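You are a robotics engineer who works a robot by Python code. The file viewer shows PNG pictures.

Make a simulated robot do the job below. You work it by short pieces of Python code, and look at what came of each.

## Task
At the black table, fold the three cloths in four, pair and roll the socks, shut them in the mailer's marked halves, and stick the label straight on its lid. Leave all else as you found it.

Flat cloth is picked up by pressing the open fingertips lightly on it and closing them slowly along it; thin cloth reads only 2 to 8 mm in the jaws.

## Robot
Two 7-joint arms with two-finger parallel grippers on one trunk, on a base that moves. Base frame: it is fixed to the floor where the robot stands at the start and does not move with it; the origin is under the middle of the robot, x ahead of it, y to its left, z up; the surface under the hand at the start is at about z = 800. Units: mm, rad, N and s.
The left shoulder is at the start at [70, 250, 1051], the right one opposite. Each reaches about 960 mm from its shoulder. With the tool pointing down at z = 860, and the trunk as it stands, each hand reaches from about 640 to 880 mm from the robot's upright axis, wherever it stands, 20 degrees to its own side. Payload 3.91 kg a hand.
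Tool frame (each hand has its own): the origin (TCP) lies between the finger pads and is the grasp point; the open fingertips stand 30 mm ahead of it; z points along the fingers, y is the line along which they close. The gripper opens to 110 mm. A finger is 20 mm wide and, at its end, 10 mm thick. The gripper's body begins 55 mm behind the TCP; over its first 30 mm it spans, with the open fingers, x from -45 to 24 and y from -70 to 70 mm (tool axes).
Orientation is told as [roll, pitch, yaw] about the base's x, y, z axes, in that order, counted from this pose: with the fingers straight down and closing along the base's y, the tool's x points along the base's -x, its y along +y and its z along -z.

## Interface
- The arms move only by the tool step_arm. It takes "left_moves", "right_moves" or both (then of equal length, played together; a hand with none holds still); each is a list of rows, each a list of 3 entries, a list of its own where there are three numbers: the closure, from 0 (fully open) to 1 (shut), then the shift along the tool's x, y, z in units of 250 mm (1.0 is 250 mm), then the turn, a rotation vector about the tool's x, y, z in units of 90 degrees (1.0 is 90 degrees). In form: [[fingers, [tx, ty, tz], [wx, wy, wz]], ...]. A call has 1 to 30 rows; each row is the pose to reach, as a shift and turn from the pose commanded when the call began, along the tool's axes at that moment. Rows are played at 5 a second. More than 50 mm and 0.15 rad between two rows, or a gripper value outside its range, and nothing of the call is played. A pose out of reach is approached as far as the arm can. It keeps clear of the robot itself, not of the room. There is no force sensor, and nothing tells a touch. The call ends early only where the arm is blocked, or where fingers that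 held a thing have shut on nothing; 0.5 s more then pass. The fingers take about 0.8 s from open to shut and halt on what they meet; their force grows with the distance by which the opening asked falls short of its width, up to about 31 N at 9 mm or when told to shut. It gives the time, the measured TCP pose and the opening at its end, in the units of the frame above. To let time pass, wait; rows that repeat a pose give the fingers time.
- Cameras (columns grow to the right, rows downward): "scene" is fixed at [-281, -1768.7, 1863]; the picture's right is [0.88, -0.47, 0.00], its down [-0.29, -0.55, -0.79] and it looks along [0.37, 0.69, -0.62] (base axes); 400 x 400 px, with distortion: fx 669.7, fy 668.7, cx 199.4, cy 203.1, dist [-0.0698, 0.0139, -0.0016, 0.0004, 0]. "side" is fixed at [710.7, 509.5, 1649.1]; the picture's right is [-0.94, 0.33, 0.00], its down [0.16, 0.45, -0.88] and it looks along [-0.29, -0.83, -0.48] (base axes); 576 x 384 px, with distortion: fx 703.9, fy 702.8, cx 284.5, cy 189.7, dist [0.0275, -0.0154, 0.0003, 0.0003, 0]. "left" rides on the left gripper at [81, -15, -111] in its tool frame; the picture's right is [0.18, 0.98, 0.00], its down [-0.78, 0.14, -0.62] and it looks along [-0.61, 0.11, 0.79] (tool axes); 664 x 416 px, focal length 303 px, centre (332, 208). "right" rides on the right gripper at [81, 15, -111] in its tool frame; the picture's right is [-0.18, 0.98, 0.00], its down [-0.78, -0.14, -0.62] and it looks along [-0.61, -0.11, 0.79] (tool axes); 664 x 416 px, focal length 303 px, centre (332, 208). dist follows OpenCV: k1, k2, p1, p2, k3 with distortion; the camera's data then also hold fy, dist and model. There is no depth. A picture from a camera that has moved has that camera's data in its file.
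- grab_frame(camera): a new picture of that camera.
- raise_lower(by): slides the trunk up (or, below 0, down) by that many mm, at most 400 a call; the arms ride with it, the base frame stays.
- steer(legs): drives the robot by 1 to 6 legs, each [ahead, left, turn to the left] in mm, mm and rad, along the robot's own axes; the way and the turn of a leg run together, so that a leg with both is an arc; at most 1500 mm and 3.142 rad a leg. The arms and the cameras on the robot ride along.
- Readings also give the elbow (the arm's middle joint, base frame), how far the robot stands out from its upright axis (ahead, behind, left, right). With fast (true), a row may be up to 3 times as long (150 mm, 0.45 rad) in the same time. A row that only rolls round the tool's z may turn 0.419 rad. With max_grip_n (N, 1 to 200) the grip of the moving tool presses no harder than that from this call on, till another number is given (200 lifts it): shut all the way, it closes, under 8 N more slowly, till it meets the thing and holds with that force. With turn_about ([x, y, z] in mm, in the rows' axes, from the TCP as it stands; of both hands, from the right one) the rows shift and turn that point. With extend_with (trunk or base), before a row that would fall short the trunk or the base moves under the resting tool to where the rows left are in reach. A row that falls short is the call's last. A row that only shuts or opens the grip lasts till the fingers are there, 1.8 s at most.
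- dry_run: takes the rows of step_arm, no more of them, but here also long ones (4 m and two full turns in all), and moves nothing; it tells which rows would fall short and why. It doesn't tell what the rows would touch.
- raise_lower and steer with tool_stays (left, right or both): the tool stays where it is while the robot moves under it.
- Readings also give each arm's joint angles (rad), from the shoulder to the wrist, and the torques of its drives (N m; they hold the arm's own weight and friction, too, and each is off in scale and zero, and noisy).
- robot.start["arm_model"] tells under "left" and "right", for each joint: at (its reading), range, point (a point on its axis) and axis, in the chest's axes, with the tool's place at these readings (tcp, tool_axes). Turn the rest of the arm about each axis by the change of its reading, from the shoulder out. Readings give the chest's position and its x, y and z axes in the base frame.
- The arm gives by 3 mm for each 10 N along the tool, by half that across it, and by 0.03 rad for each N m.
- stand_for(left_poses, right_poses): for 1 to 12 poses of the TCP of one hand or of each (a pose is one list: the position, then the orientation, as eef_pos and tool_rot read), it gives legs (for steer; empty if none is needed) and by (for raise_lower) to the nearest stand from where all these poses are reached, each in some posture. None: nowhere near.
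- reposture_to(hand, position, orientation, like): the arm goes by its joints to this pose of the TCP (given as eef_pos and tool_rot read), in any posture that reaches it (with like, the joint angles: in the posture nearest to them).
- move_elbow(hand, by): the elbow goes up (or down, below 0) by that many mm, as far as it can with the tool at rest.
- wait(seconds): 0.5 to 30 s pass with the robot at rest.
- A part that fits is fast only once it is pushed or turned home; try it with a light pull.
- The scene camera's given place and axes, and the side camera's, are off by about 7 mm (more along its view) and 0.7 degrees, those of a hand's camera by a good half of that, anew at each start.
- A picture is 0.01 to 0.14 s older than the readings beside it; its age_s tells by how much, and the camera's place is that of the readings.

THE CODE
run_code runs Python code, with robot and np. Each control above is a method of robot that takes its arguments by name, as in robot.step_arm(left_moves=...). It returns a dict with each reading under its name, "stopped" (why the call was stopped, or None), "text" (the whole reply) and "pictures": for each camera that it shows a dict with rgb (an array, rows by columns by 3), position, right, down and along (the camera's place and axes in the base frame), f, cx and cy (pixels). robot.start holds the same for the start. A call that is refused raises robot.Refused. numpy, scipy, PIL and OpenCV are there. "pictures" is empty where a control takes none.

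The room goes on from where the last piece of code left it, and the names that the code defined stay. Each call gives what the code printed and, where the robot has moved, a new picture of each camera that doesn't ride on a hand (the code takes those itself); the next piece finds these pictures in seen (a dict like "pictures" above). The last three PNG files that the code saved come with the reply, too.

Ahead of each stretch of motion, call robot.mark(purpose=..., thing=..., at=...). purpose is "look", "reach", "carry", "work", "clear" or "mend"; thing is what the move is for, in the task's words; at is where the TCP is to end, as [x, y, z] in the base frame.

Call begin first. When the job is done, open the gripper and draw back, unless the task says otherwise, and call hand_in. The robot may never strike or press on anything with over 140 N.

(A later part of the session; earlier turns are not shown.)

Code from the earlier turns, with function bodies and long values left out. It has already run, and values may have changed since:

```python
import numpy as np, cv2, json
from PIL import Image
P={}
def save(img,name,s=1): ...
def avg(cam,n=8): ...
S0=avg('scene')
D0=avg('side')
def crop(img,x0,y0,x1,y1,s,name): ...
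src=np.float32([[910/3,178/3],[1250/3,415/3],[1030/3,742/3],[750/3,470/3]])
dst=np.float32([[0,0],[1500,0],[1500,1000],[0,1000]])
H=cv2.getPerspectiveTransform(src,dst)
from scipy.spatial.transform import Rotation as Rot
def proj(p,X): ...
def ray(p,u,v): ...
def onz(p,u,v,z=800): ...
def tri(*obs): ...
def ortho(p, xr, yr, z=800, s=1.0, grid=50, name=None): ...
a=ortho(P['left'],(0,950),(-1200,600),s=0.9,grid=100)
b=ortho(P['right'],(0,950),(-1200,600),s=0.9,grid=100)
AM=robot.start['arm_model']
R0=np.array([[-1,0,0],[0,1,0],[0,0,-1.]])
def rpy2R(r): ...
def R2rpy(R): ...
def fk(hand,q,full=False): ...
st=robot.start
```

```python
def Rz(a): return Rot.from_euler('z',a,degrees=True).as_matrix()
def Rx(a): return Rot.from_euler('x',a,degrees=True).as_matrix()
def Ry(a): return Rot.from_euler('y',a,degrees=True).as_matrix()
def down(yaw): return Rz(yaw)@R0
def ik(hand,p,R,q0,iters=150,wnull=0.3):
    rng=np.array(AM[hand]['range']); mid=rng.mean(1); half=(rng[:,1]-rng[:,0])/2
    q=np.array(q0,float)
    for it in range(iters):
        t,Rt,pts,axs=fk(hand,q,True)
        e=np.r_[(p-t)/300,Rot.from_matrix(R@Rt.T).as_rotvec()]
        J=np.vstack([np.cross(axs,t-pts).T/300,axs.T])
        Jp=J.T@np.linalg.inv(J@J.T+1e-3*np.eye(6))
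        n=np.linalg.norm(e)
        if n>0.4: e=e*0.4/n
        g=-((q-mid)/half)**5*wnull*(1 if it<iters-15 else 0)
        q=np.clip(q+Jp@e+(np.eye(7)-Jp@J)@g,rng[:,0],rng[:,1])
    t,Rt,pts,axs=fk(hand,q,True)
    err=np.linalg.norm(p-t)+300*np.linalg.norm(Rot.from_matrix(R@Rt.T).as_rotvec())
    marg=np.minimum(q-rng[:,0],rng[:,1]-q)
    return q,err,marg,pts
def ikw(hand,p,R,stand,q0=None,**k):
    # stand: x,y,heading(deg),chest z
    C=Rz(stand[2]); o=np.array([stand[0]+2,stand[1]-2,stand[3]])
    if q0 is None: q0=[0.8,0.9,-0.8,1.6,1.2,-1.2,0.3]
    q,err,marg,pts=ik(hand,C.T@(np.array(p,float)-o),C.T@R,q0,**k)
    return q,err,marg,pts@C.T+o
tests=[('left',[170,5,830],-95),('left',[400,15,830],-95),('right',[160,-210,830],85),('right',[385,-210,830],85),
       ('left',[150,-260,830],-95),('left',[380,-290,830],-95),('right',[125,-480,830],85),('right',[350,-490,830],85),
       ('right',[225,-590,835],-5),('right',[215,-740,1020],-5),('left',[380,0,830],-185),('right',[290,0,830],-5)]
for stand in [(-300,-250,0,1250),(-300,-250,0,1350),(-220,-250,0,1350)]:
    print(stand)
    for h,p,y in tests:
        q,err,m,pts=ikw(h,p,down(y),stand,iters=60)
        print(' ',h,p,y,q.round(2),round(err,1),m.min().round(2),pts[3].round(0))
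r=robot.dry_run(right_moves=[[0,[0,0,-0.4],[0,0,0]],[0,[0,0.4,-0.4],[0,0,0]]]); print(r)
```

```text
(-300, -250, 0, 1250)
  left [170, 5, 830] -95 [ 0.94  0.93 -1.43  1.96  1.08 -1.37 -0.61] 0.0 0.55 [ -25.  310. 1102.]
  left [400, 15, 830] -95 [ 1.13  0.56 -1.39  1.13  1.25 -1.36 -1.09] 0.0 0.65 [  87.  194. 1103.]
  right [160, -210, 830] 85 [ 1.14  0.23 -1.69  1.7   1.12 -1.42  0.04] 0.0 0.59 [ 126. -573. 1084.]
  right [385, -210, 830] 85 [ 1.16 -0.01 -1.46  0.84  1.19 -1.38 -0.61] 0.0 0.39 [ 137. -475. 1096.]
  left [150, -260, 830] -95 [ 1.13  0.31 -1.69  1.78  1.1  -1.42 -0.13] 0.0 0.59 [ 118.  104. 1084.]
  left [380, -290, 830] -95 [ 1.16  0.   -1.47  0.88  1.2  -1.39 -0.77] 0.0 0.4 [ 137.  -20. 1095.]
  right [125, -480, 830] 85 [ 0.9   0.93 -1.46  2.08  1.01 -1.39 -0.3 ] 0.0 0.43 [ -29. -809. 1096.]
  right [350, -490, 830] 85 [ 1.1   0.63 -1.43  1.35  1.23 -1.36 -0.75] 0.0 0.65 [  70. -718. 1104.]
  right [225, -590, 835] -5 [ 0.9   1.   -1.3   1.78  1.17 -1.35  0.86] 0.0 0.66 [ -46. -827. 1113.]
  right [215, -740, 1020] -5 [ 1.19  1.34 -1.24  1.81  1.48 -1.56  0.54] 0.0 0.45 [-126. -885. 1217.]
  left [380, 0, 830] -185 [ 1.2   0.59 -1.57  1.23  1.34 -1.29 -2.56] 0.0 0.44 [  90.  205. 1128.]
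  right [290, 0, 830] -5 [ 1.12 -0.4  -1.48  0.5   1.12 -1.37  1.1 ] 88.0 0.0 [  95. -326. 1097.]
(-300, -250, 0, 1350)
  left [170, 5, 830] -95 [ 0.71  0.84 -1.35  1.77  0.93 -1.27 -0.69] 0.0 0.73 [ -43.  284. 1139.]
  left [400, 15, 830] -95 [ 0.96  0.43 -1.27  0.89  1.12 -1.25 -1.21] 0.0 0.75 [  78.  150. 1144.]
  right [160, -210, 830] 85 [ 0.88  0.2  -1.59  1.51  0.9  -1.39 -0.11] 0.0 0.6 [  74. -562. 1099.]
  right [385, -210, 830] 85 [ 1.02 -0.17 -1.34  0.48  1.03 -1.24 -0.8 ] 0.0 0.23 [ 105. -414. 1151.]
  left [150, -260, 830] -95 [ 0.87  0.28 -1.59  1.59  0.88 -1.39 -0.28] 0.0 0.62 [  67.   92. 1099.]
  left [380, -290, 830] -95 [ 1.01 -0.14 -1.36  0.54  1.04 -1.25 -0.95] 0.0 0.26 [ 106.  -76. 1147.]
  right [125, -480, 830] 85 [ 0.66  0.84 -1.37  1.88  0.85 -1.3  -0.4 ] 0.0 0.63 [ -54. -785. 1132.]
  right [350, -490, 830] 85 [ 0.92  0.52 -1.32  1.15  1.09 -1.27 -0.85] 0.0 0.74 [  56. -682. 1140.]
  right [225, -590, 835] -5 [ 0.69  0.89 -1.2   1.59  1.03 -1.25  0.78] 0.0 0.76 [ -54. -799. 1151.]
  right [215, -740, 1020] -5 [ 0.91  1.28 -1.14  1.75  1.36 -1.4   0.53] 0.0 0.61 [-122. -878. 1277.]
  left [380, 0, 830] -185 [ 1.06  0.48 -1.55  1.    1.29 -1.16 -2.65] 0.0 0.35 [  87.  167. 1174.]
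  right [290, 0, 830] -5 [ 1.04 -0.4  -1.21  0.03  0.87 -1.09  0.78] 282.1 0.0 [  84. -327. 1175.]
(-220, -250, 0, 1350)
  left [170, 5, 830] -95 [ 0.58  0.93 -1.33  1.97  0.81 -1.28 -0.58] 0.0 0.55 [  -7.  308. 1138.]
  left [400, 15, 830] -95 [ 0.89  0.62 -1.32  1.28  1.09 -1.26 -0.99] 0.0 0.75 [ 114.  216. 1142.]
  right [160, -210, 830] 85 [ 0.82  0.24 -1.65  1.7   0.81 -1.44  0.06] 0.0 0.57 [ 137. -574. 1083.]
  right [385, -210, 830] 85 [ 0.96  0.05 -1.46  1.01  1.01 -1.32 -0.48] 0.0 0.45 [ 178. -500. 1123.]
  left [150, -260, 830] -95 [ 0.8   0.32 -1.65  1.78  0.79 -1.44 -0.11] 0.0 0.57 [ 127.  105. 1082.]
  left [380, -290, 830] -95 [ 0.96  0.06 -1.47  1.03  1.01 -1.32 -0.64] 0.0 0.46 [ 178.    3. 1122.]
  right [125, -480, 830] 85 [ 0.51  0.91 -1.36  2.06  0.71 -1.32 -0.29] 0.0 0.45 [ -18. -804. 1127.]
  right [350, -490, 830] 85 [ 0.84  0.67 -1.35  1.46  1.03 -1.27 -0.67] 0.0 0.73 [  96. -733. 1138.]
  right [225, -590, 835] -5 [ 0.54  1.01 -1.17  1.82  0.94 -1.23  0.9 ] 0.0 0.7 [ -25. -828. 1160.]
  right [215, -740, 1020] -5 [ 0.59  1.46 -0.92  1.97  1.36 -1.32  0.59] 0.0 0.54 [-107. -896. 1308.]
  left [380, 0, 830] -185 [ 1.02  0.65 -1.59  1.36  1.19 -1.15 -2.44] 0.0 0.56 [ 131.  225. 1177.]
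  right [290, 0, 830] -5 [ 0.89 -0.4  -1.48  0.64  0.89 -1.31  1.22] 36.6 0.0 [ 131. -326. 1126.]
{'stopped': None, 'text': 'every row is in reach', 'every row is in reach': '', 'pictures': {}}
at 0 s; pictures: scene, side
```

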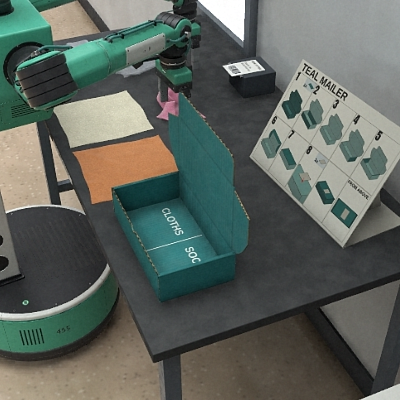

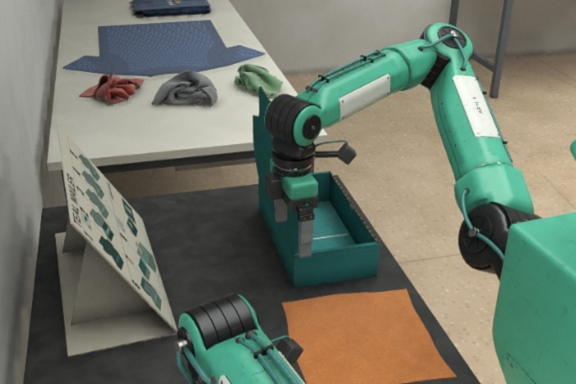

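```python
def onx(p,u,v,x):
    d=ray(p,u,v); return (p['position']+d*(x-p['position'][0])/d[0]).round(1)
print(onx(S0,543/3,278/3,325), onx(S0,506/3,342/3,325), onx(S0,537/3,515/3,322))
print(tri((S0,506/3,342/3),(P['right'],430/2,272/2)))
print(tri((S0,537/3,515/3),(P['right'],392/2,130/2),(D0,735/2.5,637/2.5)))
print(tri((S0,338/3,563/3),(D0,947/2.5,605/2.5)))
print(tri((P['right'],549/2,162/2),(D0,705/2.5,757/2.5)))
print(tri((P['right'],668/2,458/2),(D0,442/2.5,832/2.5),(S0,750/3,470/3)))
print(tri((P['right'],453/2,98/2),(D0,735/2.5,717/2.5)))
```

```text
[ 325.  -533.5 1105.9] [ 325.  -462.  1011.4] [ 322.  -519.5  873.1]
(array([ 308.6, -496.4, 1033.7]), [0.4, 0.4])
(array([ 312.2, -551.8,  891.9]), [6.6, 6.9, 10.0])
(array([ 144.2, -531.4,  892.1]), [6.1, 6.1])
(array([ 352.9, -525.9,  798. ]), [1.9, 1.9])
(array([ 560.5, -489.8,  816.8]), [9.3, 8.0, 9.0])
(array([ 314.6, -562.9,  801.2]), [2.0, 2.0])
at 0 s; pictures: none, as the robot has not moved
```

```python
LAST=dict(robot.start)
def upd(r):
    global LAST
    for k,v in r.items():
        if k!='pictures': LAST[k]=v
    return r
def brief(r=None):
    r=r or LAST
    print('t',r.get('time'),'stopped',r.get('stopped'))
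    for h in ['left','right']:
        print(' ',h,np.round(r[h+'_eef_pos'],1),np.degrees(r[h+'_tool_rot']).round(1),'open',r[h+'_opening'],'q',np.round(r[h+'_joint angles'],2),'elb',np.round(r[h+'_elbow']))
    print('  base',r['robot x, y, heading'],'chest',r['chest position'])
robot.mark(purpose='reach',thing='cream cloth',at=[350,-260,1170])
r=upd(robot.raise_lower(by=225)); brief()
A1={c:avg(c,3) for c in ['left','right']}
r=upd(robot.steer(legs=[[-220,-170,0]])); print(r['text'])
A2={c:avg(c,4) for c in ['left','right','scene','side']}
save(np.vstack([A1['left']['rgb'][::-1,::-1],A1['right']['rgb'][::-1,::-1]]),'a1.png',1.7)
save(np.vstack([A2['left']['rgb'][::-1,::-1],A2['right']['rgb'][::-1,::-1]]),'a2.png',1.7)
save(A2['scene']['rgb'],'sc.png',3)
```

```text
t 3.3 stopped None
  left [ 572.4  -91.5 1170.2] [-0.1 -0.1  0.4] open 110.0 q [ 1.68  0.09 -1.48  1.43  1.66 -1.68  1.36] elb [ 468.  266. 1320.]
  right [ 352.5 -462.4 1246. ] [-0.1 -0.3 -0.2] open 110.0 q [ 0.44  2.08 -0.24  2.21  2.08 -1.48  0.44] elb [   5. -601. 1458.]
  base [1.3, 0.3, -0.001] chest [4.2, -2.4, 1276.0]
time: 5.7
left_eef_pos: [352.7, -261.7, 1171.0]
left_tool_rot: [-0.002, -0.004, 0.003]
left_opening: 110.0
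left_joint angles: [1.677, 0.089, -1.484, 1.429, 1.658, -1.676, 1.356]
left_joint torques: [34.69, 5.17, 12.98, -2.99, 0.01, 0.21, 0.08]
left_elbow: [250.1, 97.0, 1320.0]
right_eef_pos: [131.7, -632.4, 1247.0]
right_tool_rot: [0.0, -0.007, -0.005]
right_opening: 110.0
right_joint angles: [0.447, 2.086, -0.243, 2.208, 2.082, -1.485, 0.442]
right_joint torques: [4.11, 14.54, 7.79, -5.02, -0.09, -0.03, 0.14]
right_elbow: [-214.9, -769.0, 1458.0]
trunk travel left (down, up): [-711.0, 229.0]
robot x, y, heading: [-217.3, -167.7, -0.003]
stands out: [620.0, 290.0, 330.0, 690.0]
chest position: [-215.6, -171.6, 1276.1]
chest axes: [[1.0, -0.0017, -0.0022], [0.0017, 1.0, 0.0027], [0.0022, -0.0027, 1.0]]
at 6 s; pictures: scene, side, a1.png, a2.png, sc.png
```

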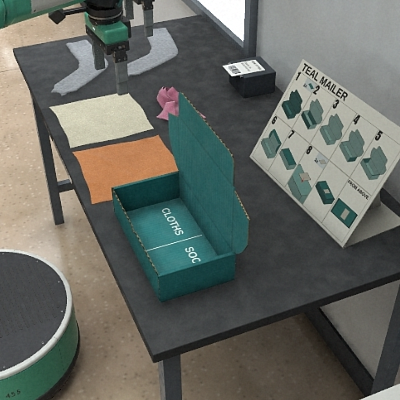

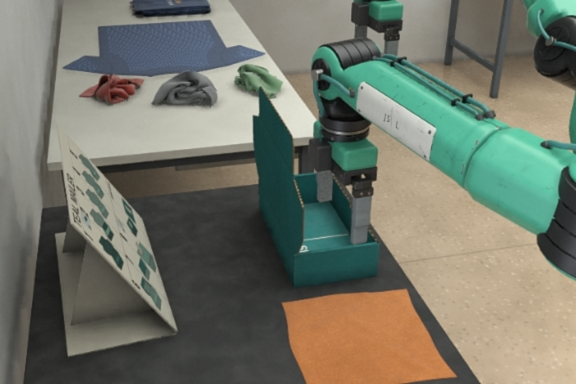

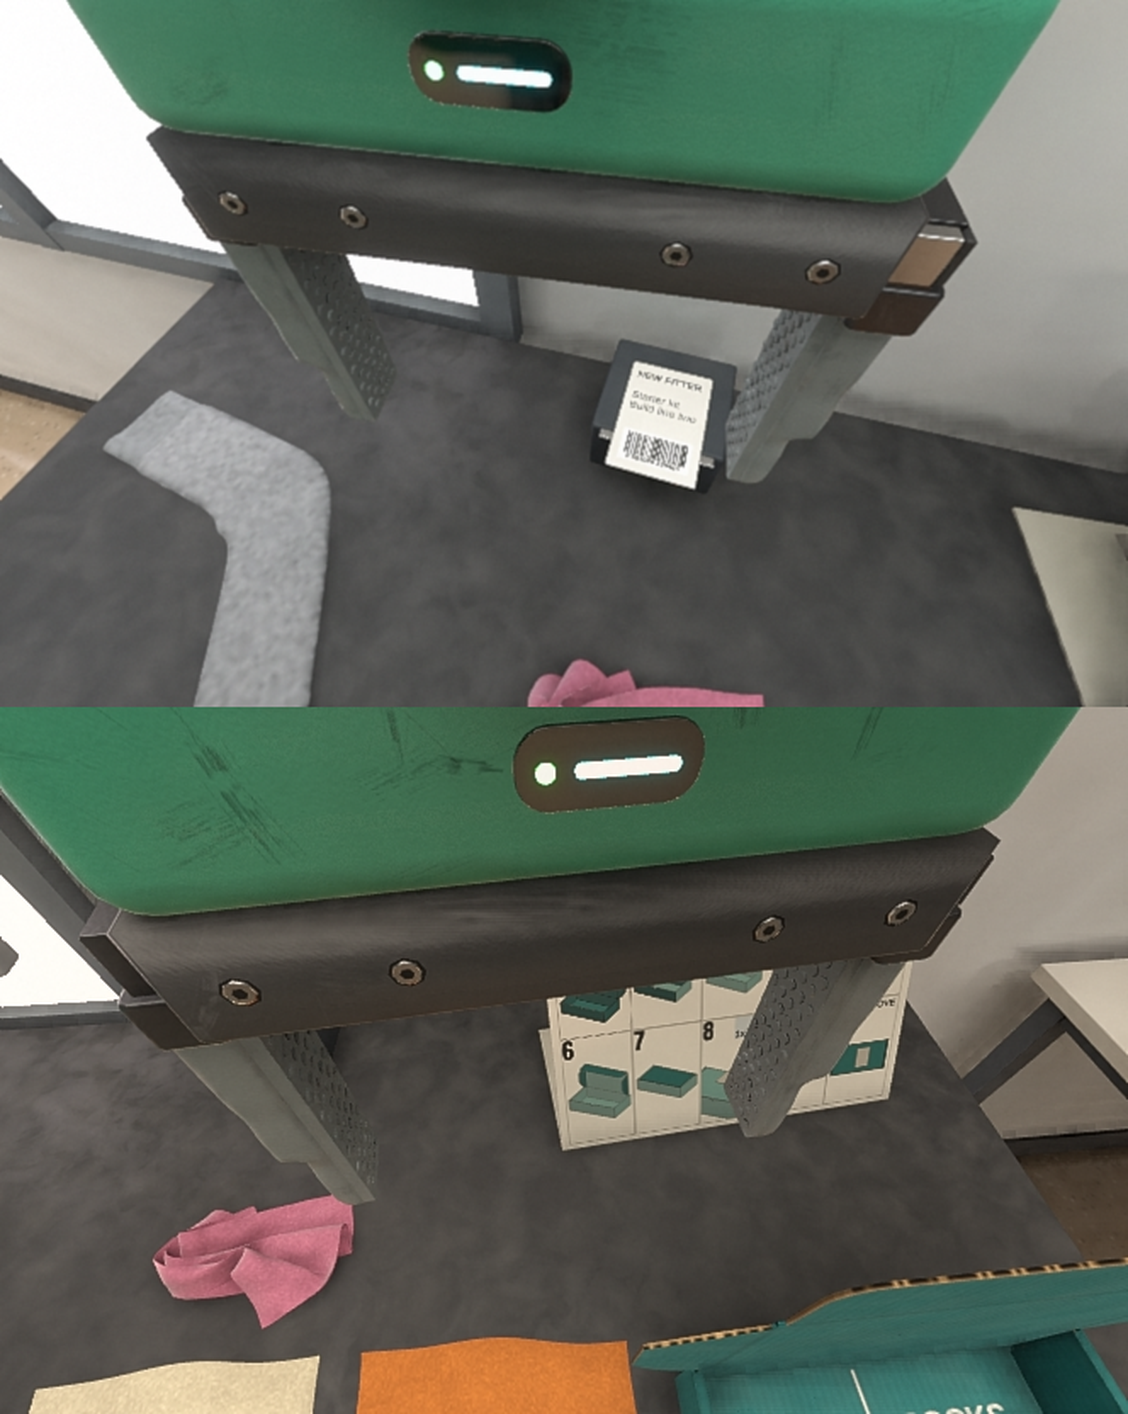

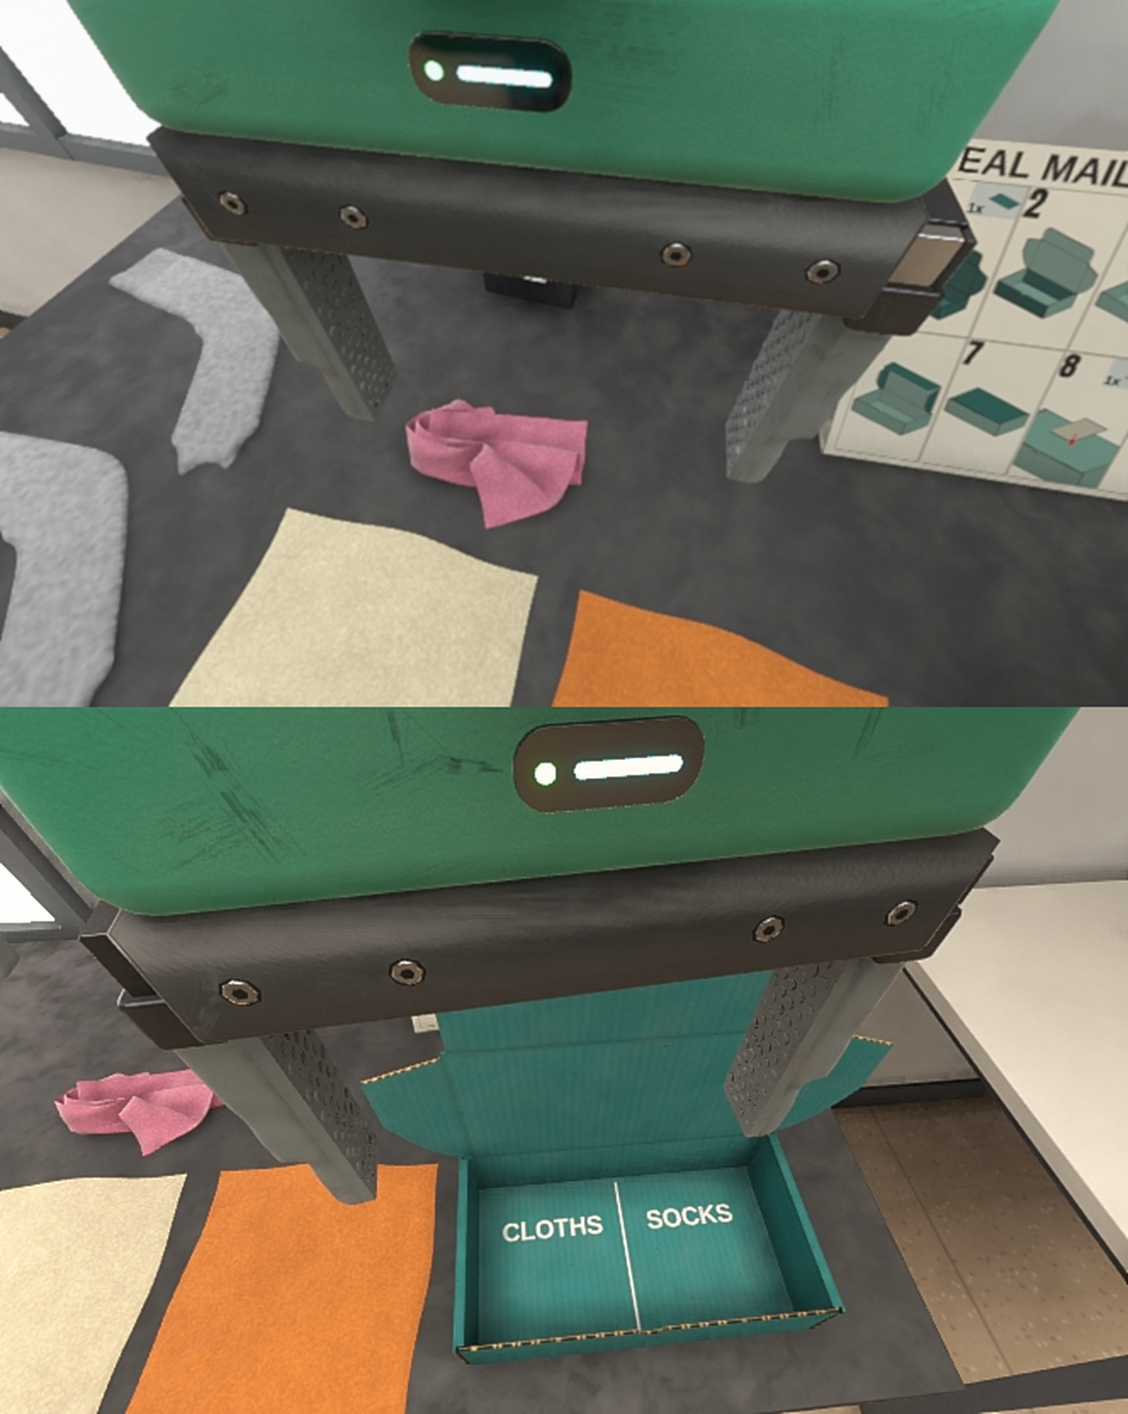

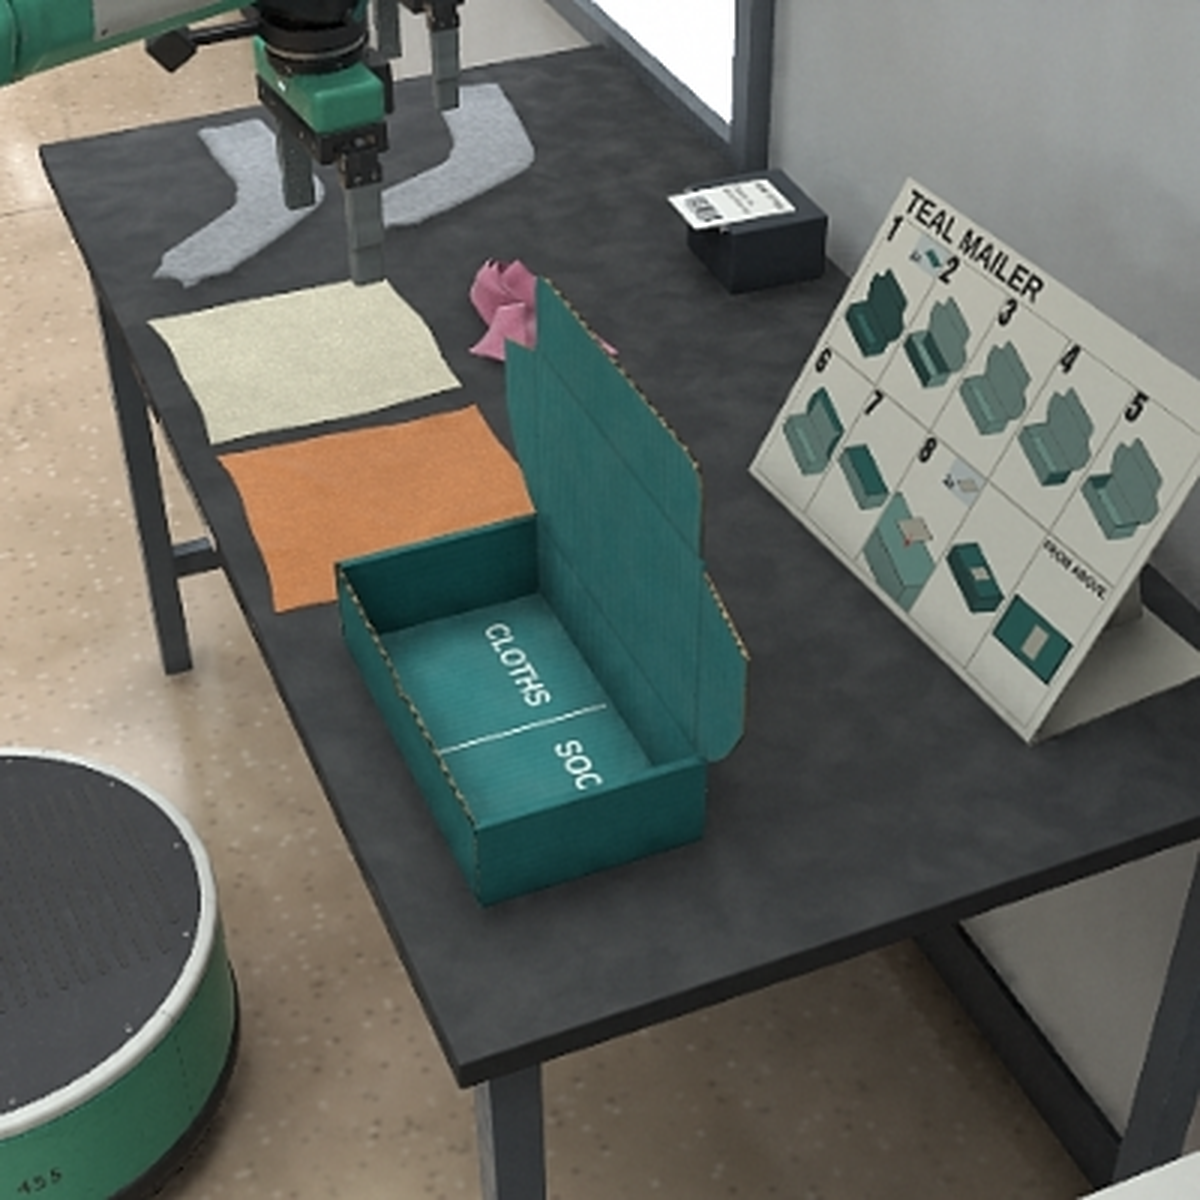

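```python
ortho(A2['right'],(50,650),(-1000,50),s=1.5,grid=50,name='o1.png')
ortho(A2['left'],(150,850),(-600,500),s=1.4,grid=50,name='o2.png')
def zoom(p,x0,y0,x1,y1,s,name,step=10):
    im=np.array(Image.fromarray(p['rgb'][y0:y1,x0:x1]).resize((int((x1-x0)*s),int((y1-y0)*s)),Image.BICUBIC))
    for u in range((x0//step+1)*step,x1,step):
        c=int((u-x0+0.5)*s); cv2.line(im,(c,0),(c,6),(255,255,0),1)
        if u%(2*step)==0: cv2.putText(im,str(u),(c-12,18),0,0.4,(255,255,0),1,cv2.LINE_AA)
    for v in range((y0//step+1)*step,y1,step):
        c=int((v-y0+0.5)*s); cv2.line(im,(0,c),(6,c),(255,255,0),1)
        if v%(2*step)==0: cv2.putText(im,str(v),(8,c+4),0,0.4,(255,255,0),1,cv2.LINE_AA)
    if name: Image.fromarray(im).save(name)
    return im
zoom(A2['right'],120,0,480,260,4,'z.png');
```

```text
at 6 s; pictures: o1.png, o2.png, z.png
```

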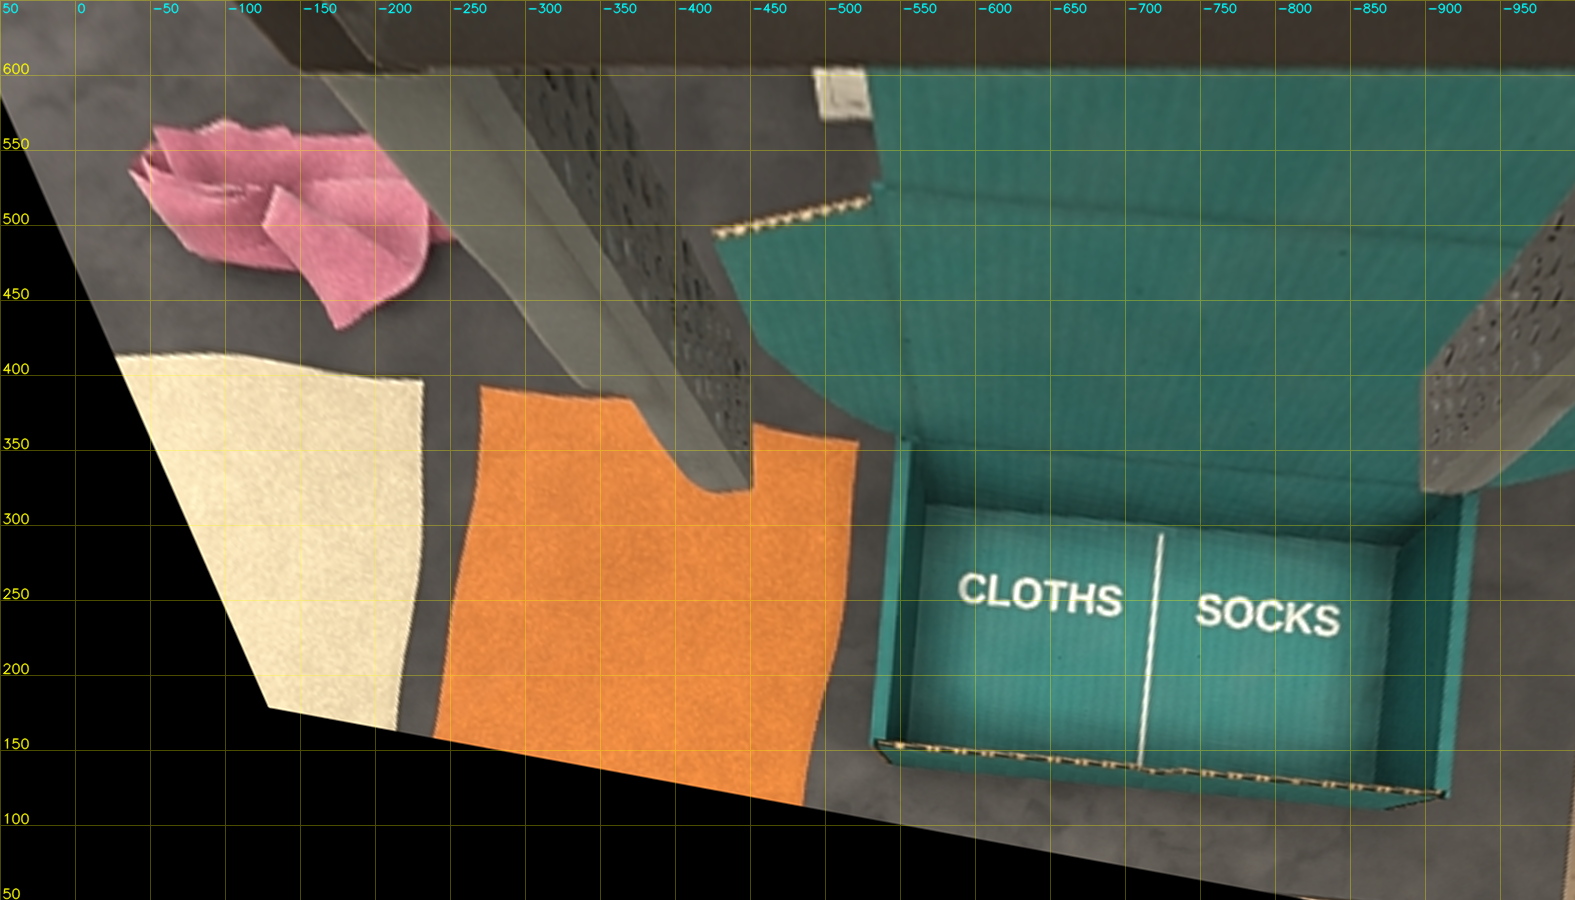

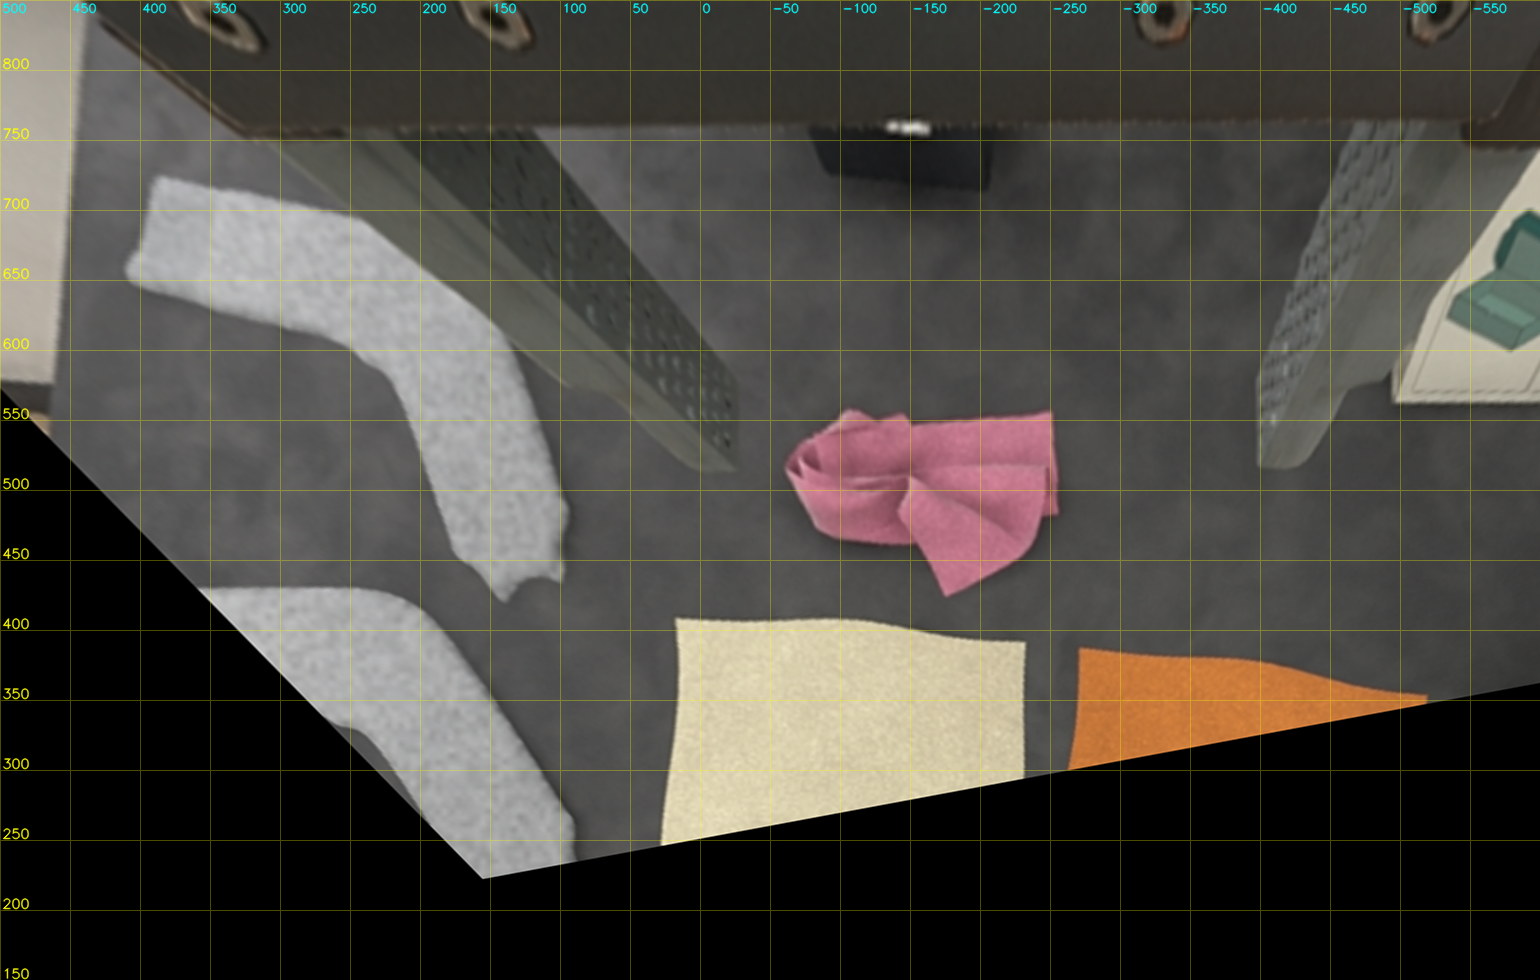

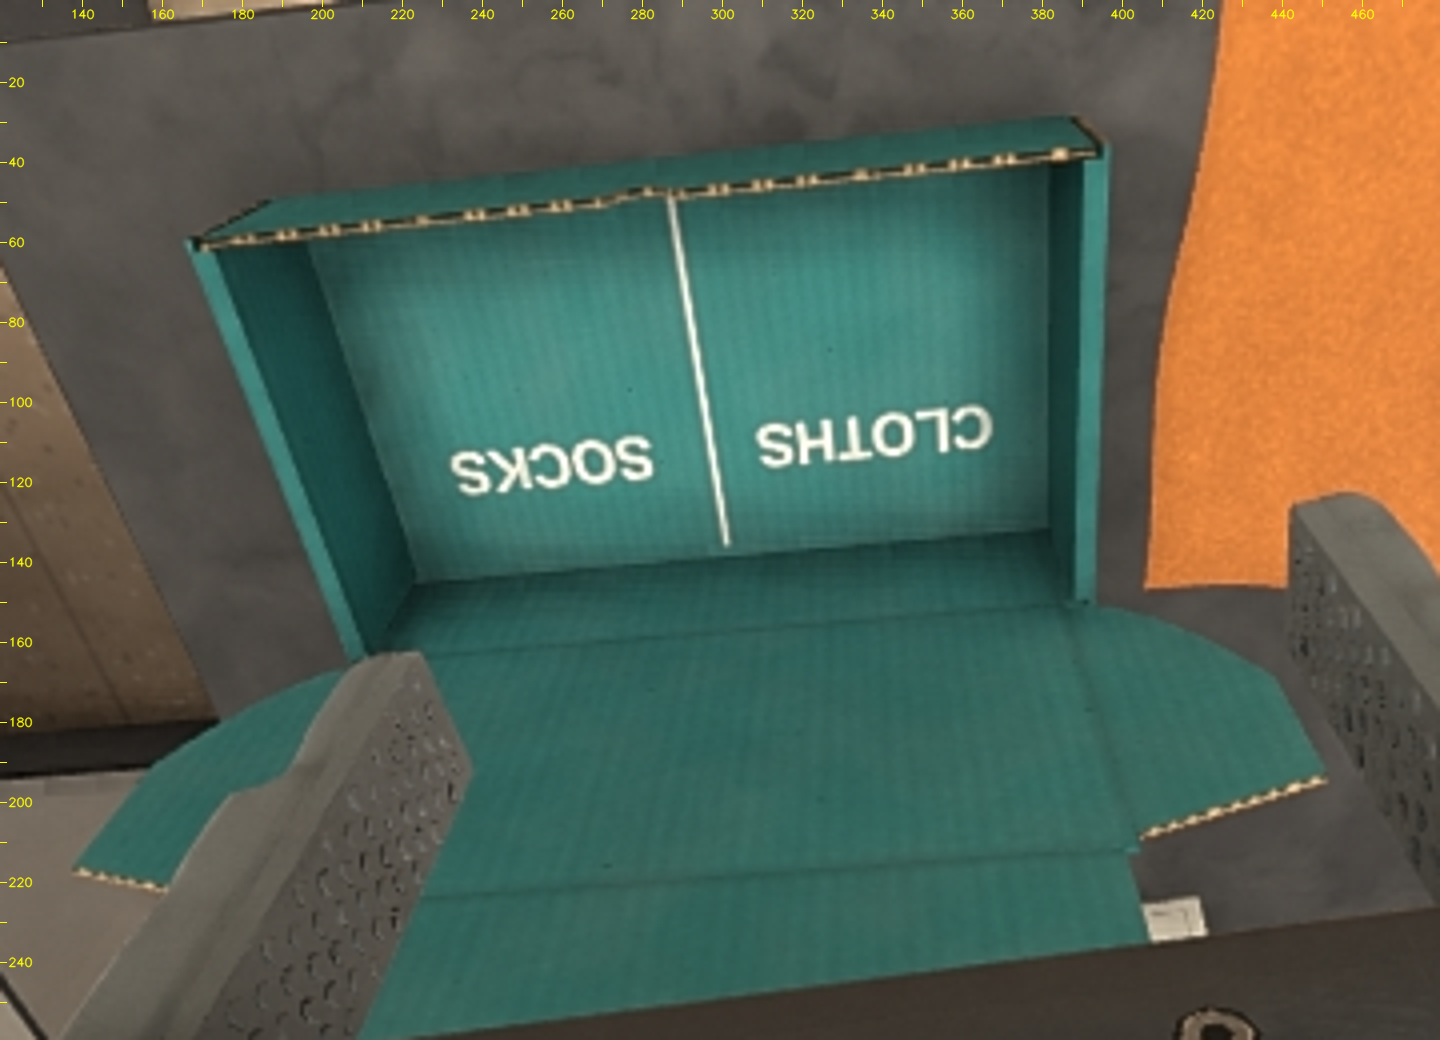

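```python
def subpix(p,u,v,w=3):
    g=cv2.cvtColor(p['rgb'],cv2.COLOR_RGB2GRAY).astype(np.float32)
    c=np.array([[[u,v]]],np.float32)
    cv2.cornerSubPix(g,c,(w,w),(-1,-1),(3,40,0.01)); return c[0,0].astype(float)
views={'S':A2['scene'],'D':A2['side'],'R0':P['right'],'R1':A1['right'],'R2':A2['right'],'L0':P['left'],'L1':A1['left'],'L2':A2['left']}
pts={'cFL':[408,17,801],'cFR':[393,-232,801],'oFL':[389,-271,801],'oFR':[354,-522,801],'oNL':[141,-238,801],'oNR':[106,-487,801],'cNL':[160,34,801],'cNR':[142,-213,801],
     'bL':[564,-498,801],'bR':[562,-935,801],'pk':[556,-251,801]}
obs=[]
man={'S':{'cFL':(386/3,279/3),'cFR':(461/3,386/3),'oFL':(475/3,404/3),'oNL':(219/3,455/3),'oNR':(274/3,612/3),'cNL':(148/3,322/3),'cNR':(211/3,443/3),'bL':(750/3,470/3),'bR':(1030/3,742/3)},
     'D':{'oFR':(705/2.5,757/2.5),'oNR':(1017/2.5,723/2.5),'oNL':(1141/2.5,942/2.5),'bL':(176.5,332.5)}}
auto={'R0':['cFR','oFL','oFR','bL'],'R1':['cFL','cFR','oFL','oFR','bL','bR'],'R2':['cFR','oFL','oFR','bL'],'L0':['pk'],'L1':['pk'],'L2':['cFL','cFR','oFL','bL','pk']}
tiles=[]
for vn in views:
    names=list(man[vn]) if vn in man else auto[vn]
    for n in names:
        uv=np.array(man[vn][n])-0.33 if vn in man else proj(views[vn],pts[n])
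        uv2=subpix(views[vn],*uv,w=2 if vn in man else 4)
        obs.append((vn,n,uv2))
        t=cv2.getRectSubPix(views[vn]['rgb'],(21,21),tuple(map(float,uv2))); t=cv2.resize(t,(168,168),interpolation=cv2.INTER_CUBIC)
        cv2.circle(t,(84,84),3,(255,0,0),1); cv2.putText(t,vn+' '+n,(2,12),0,0.45,(0,255,0),1); tiles.append(t)
while len(tiles)%8: tiles.append(tiles[0]*0)
save(np.vstack([np.hstack(tiles[i:i+8]) for i in range(0,len(tiles),8)]),'t.png')
a=zoom(A2['left'],200,110,480,250,5,None); b=zoom(A2['right'],200,110,480,250,5,None)
for im,h in ((a,'left'),(b,'right')):
    Rm=rpy2R(LAST[h+'_tool_rot']); t=np.array(LAST[h+'_eef_pos'])
    for x in (-10,10):
        for y in (-65,-55,55,65):
            u,v=proj(A2[h],t+Rm@[x,y,30]); cv2.circle(im,(int((u-200+.5)*5),int((v-110+.5)*5)),3,(255,0,0),-1)
save(np.vstack([a,b]),'f.png')
```

```text
at 6 s; pictures: t.png, f.png
```

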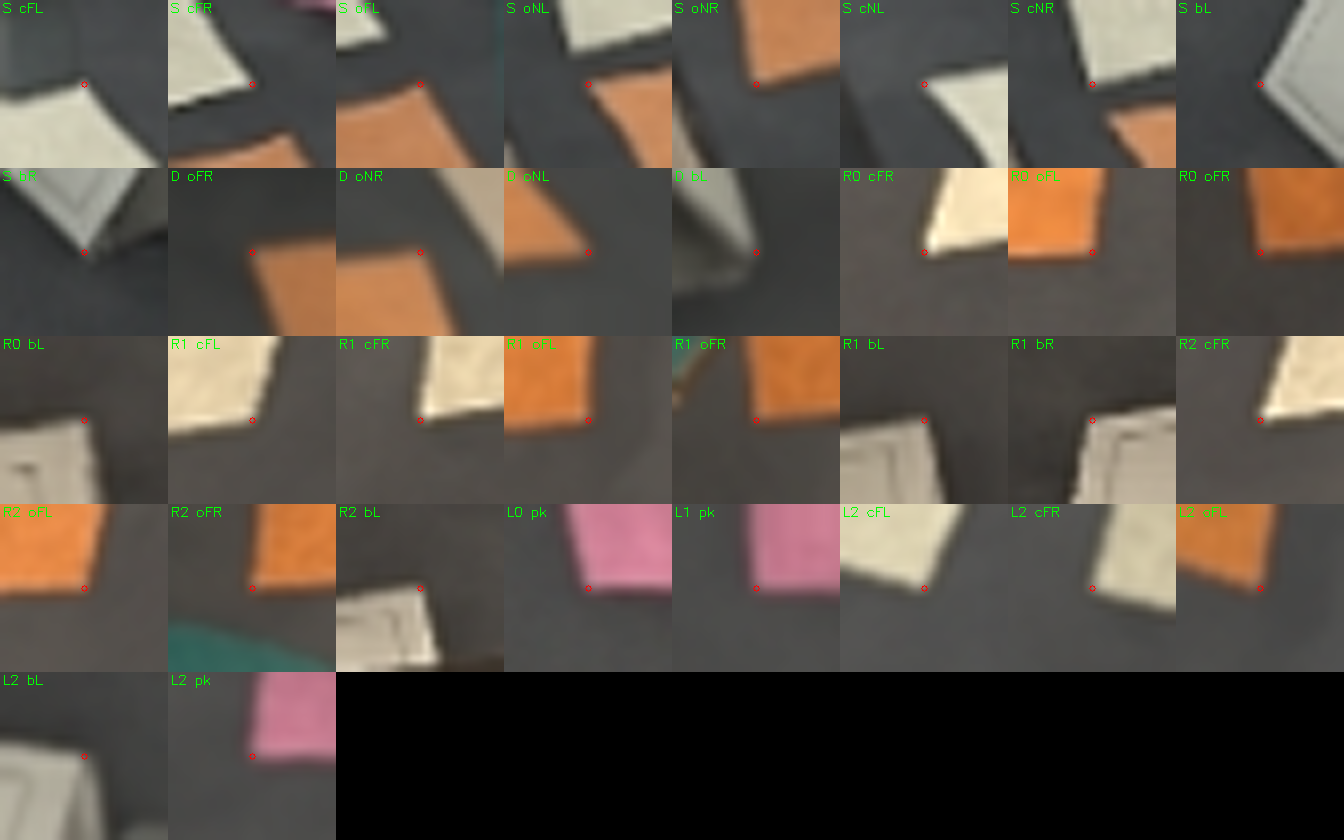

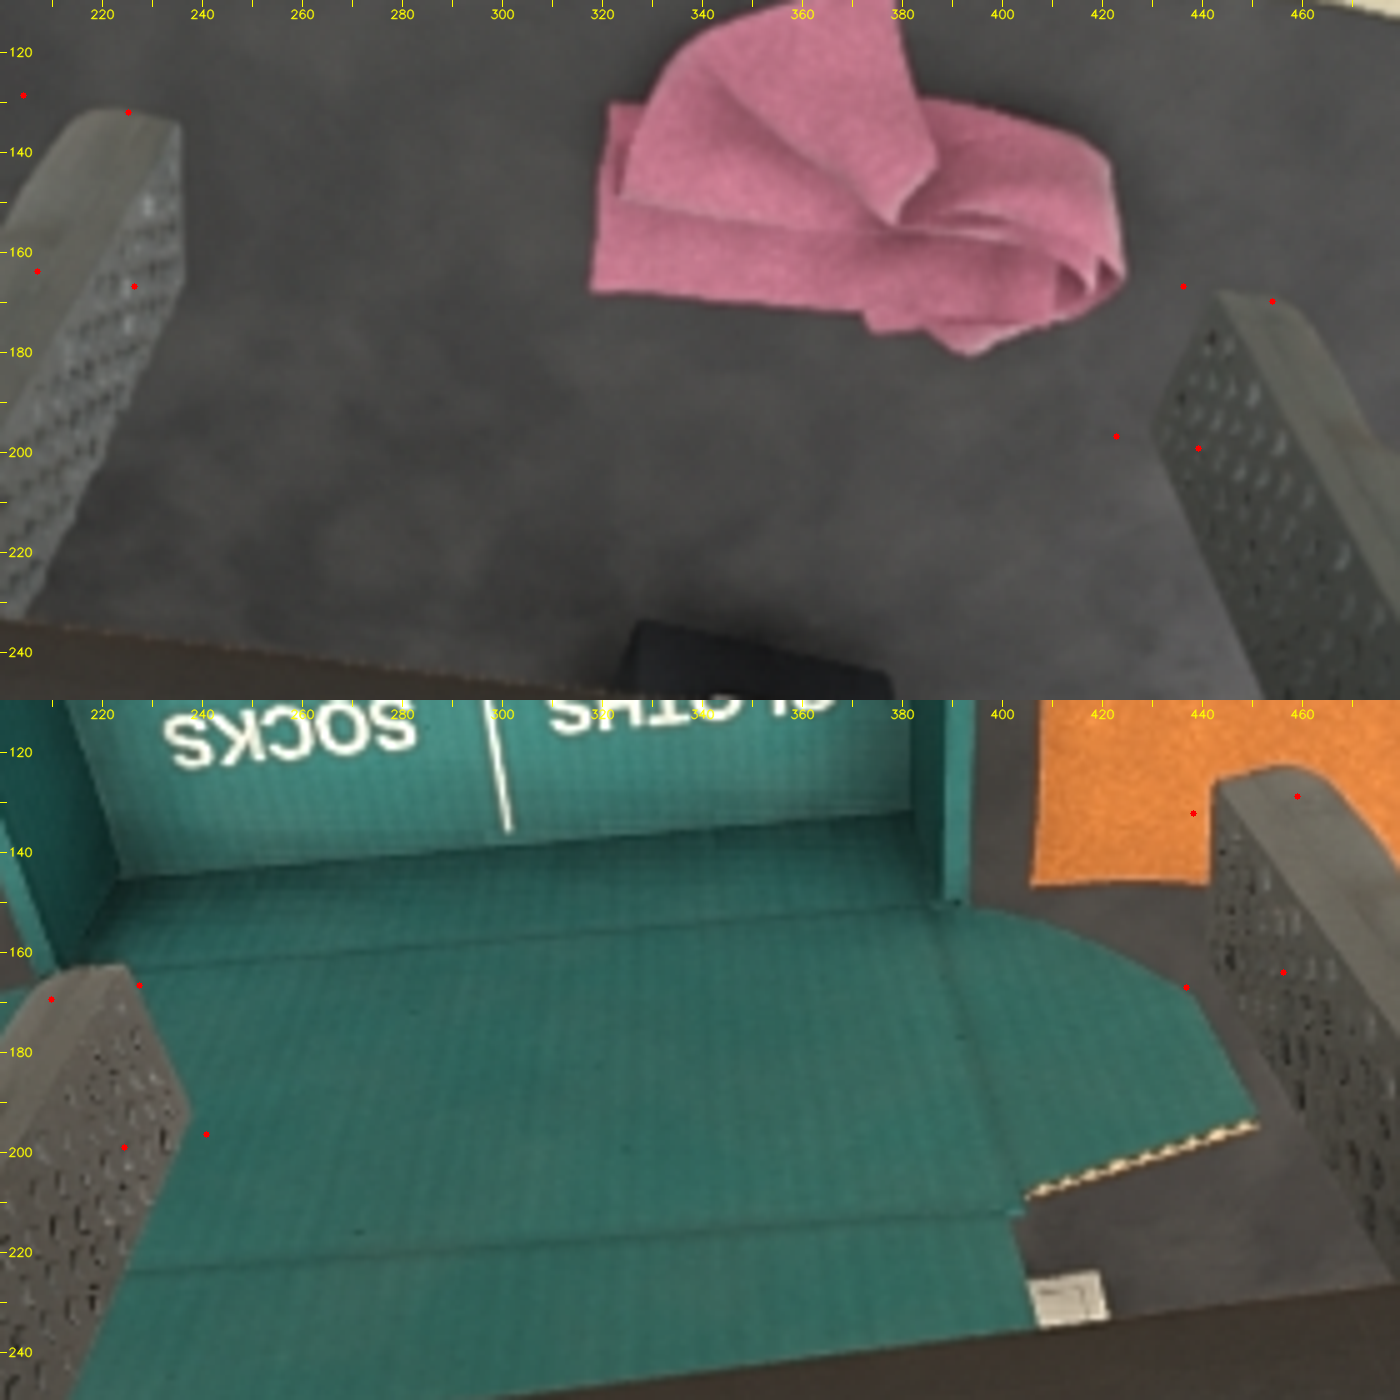

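```python
from scipy.optimize import least_squares
CAL={k:np.zeros(6) for k in ['scene','side','left','right']}
def cor(p,cam,c=None):
    c=CAL[cam] if c is None else c
    M=np.array([p['right'],p['down'],p['along']]).T
    U,_,Vt=np.linalg.svd(M); M=U@Vt
    q=dict(p); q['position']=p['position']+M@c[:3]
    M2=M@Rot.from_rotvec(c[3:]).as_matrix()
    q['right'],q['down'],q['along']=M2.T
    return q
camof=lambda vn:{'S':'scene','D':'side','R':'right','L':'left'}[vn[0]]
fing={'left':[([10,-55,30],(235.6,134.3)),([-10,-55,30],(236.6,166)),([10,55,30],(442.5,167.5)),([-10,55,30],(430,195.5))],
      'right':[([10,-55,30],(224.5,162.5)),([-10,-55,30],(237.7,192)),([10,55,30],(442,126)),([-10,55,30],(441.5,159.5))]}
TP={h:(np.array(LAST[h+'_eef_pos']),rpy2R(LAST[h+'_tool_rot'])) for h in ['left','right']}
cams=['scene','side','left','right']; pn=list(pts); hv=[v for v in views if v[0] in 'LR']
def res(x):
    c={k:x[6*i:6*i+6] for i,k in enumerate(cams)}
    X={n:x[24+3*i:27+3*i] for i,n in enumerate(pn)}; o=24+3*len(pn)
    dv={v:x[o+6*i:o+6*i+6] for i,v in enumerate(hv)}; zt=x[-1]
    V={vn:cor(views[vn],None,c[camof(vn)]+dv.get(vn,0)) for vn in views}
    r=[]
    for vn,n,uv in obs: r+=list((proj(V[vn],X[n])-uv)/0.6)
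    for h in fing:
        pc=cor(A2[h],None,c[h])
        for t,uv in fing[h]: r+=list((proj(pc,TP[h][0]+TP[h][1]@t)-uv)/1.5)
    for k in cams:
        r+=list(c[k][:3]/(7 if k in('scene','side') else 3.5))+list(c[k][3:]/(0.012 if k in('scene','side') else 0.006))
    for v in hv: r+=list(dv[v][:3]/1.5)+list(dv[v][3:]/0.003)
    for n in pn: r.append((X[n][2]-zt-(5 if n[0]=='b' else 1.5))/(3 if n[0]=='b' else 0.5))
    r.append((zt-800)/4)
    return np.array(r)
x0=np.r_[np.zeros(24),np.concatenate([pts[n] for n in pn]),np.zeros(6*len(hv)),800.]
sol=least_squares(res,x0,x_scale='jac',loss='soft_l1')
for i,k in enumerate(cams): CAL[k]=sol.x[6*i:6*i+6]; print(k,CAL[k][:3].round(1),np.degrees(CAL[k][3:]).round(2))
PT={n:sol.x[24+3*i:27+3*i] for i,n in enumerate(pn)}
for n in pn: print(n,PT[n].round(1))
print('table',sol.x[-1],'rms',np.sqrt(np.mean(res(sol.x)[:2*len(obs)]**2))*0.6, res(sol.x)[2*len(obs):2*len(obs)+16].round(1))
def pic(cam,n=3): return cor(avg(cam,n),cam)
ortho(cor(A2['scene'],'scene'),(0,900),(-1100,550),z=801,s=1,grid=50,name='o1.png');
```

```text
scene [ 6.5  7.4 -4.9] [-0.4   0.2   0.12]
side [0.9 0.2 2.9] [ 0.05  0.06 -0.38]
left [-3.7 -0.3 -2.5] [-0.19 -0.26  0.09]
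right [-0.1  2.5  5. ] [ 0.22 -0.02 -0.04]
cFL [411.3  10.9 803.5]
cFR [ 393.1 -238.1  803.6]
oFL [ 388.8 -276.2  803.7]
oFR [ 353.1 -524.2  803.5]
oNL [ 138.3 -239.9  803.5]
oNR [ 103.4 -487.2  803.6]
cNL [158.7  29.5 803.6]
cNR [ 140.6 -218.8  803.6]
bL [ 560.4 -500.3  808.1]
bR [ 558.5 -920.3  807.2]
pk [ 557.5 -257.3  803.6]
table 802.0721565626476 rms 0.4180847189936741 [ 0.1 -0.9 -0.2  0.8  0.5 -0.6 -0.4  0.5 -0.1 -0.7  0.5  0.5  0.  -0.3
 -0.7  1.7]
at 6 s; pictures: o1.png
```

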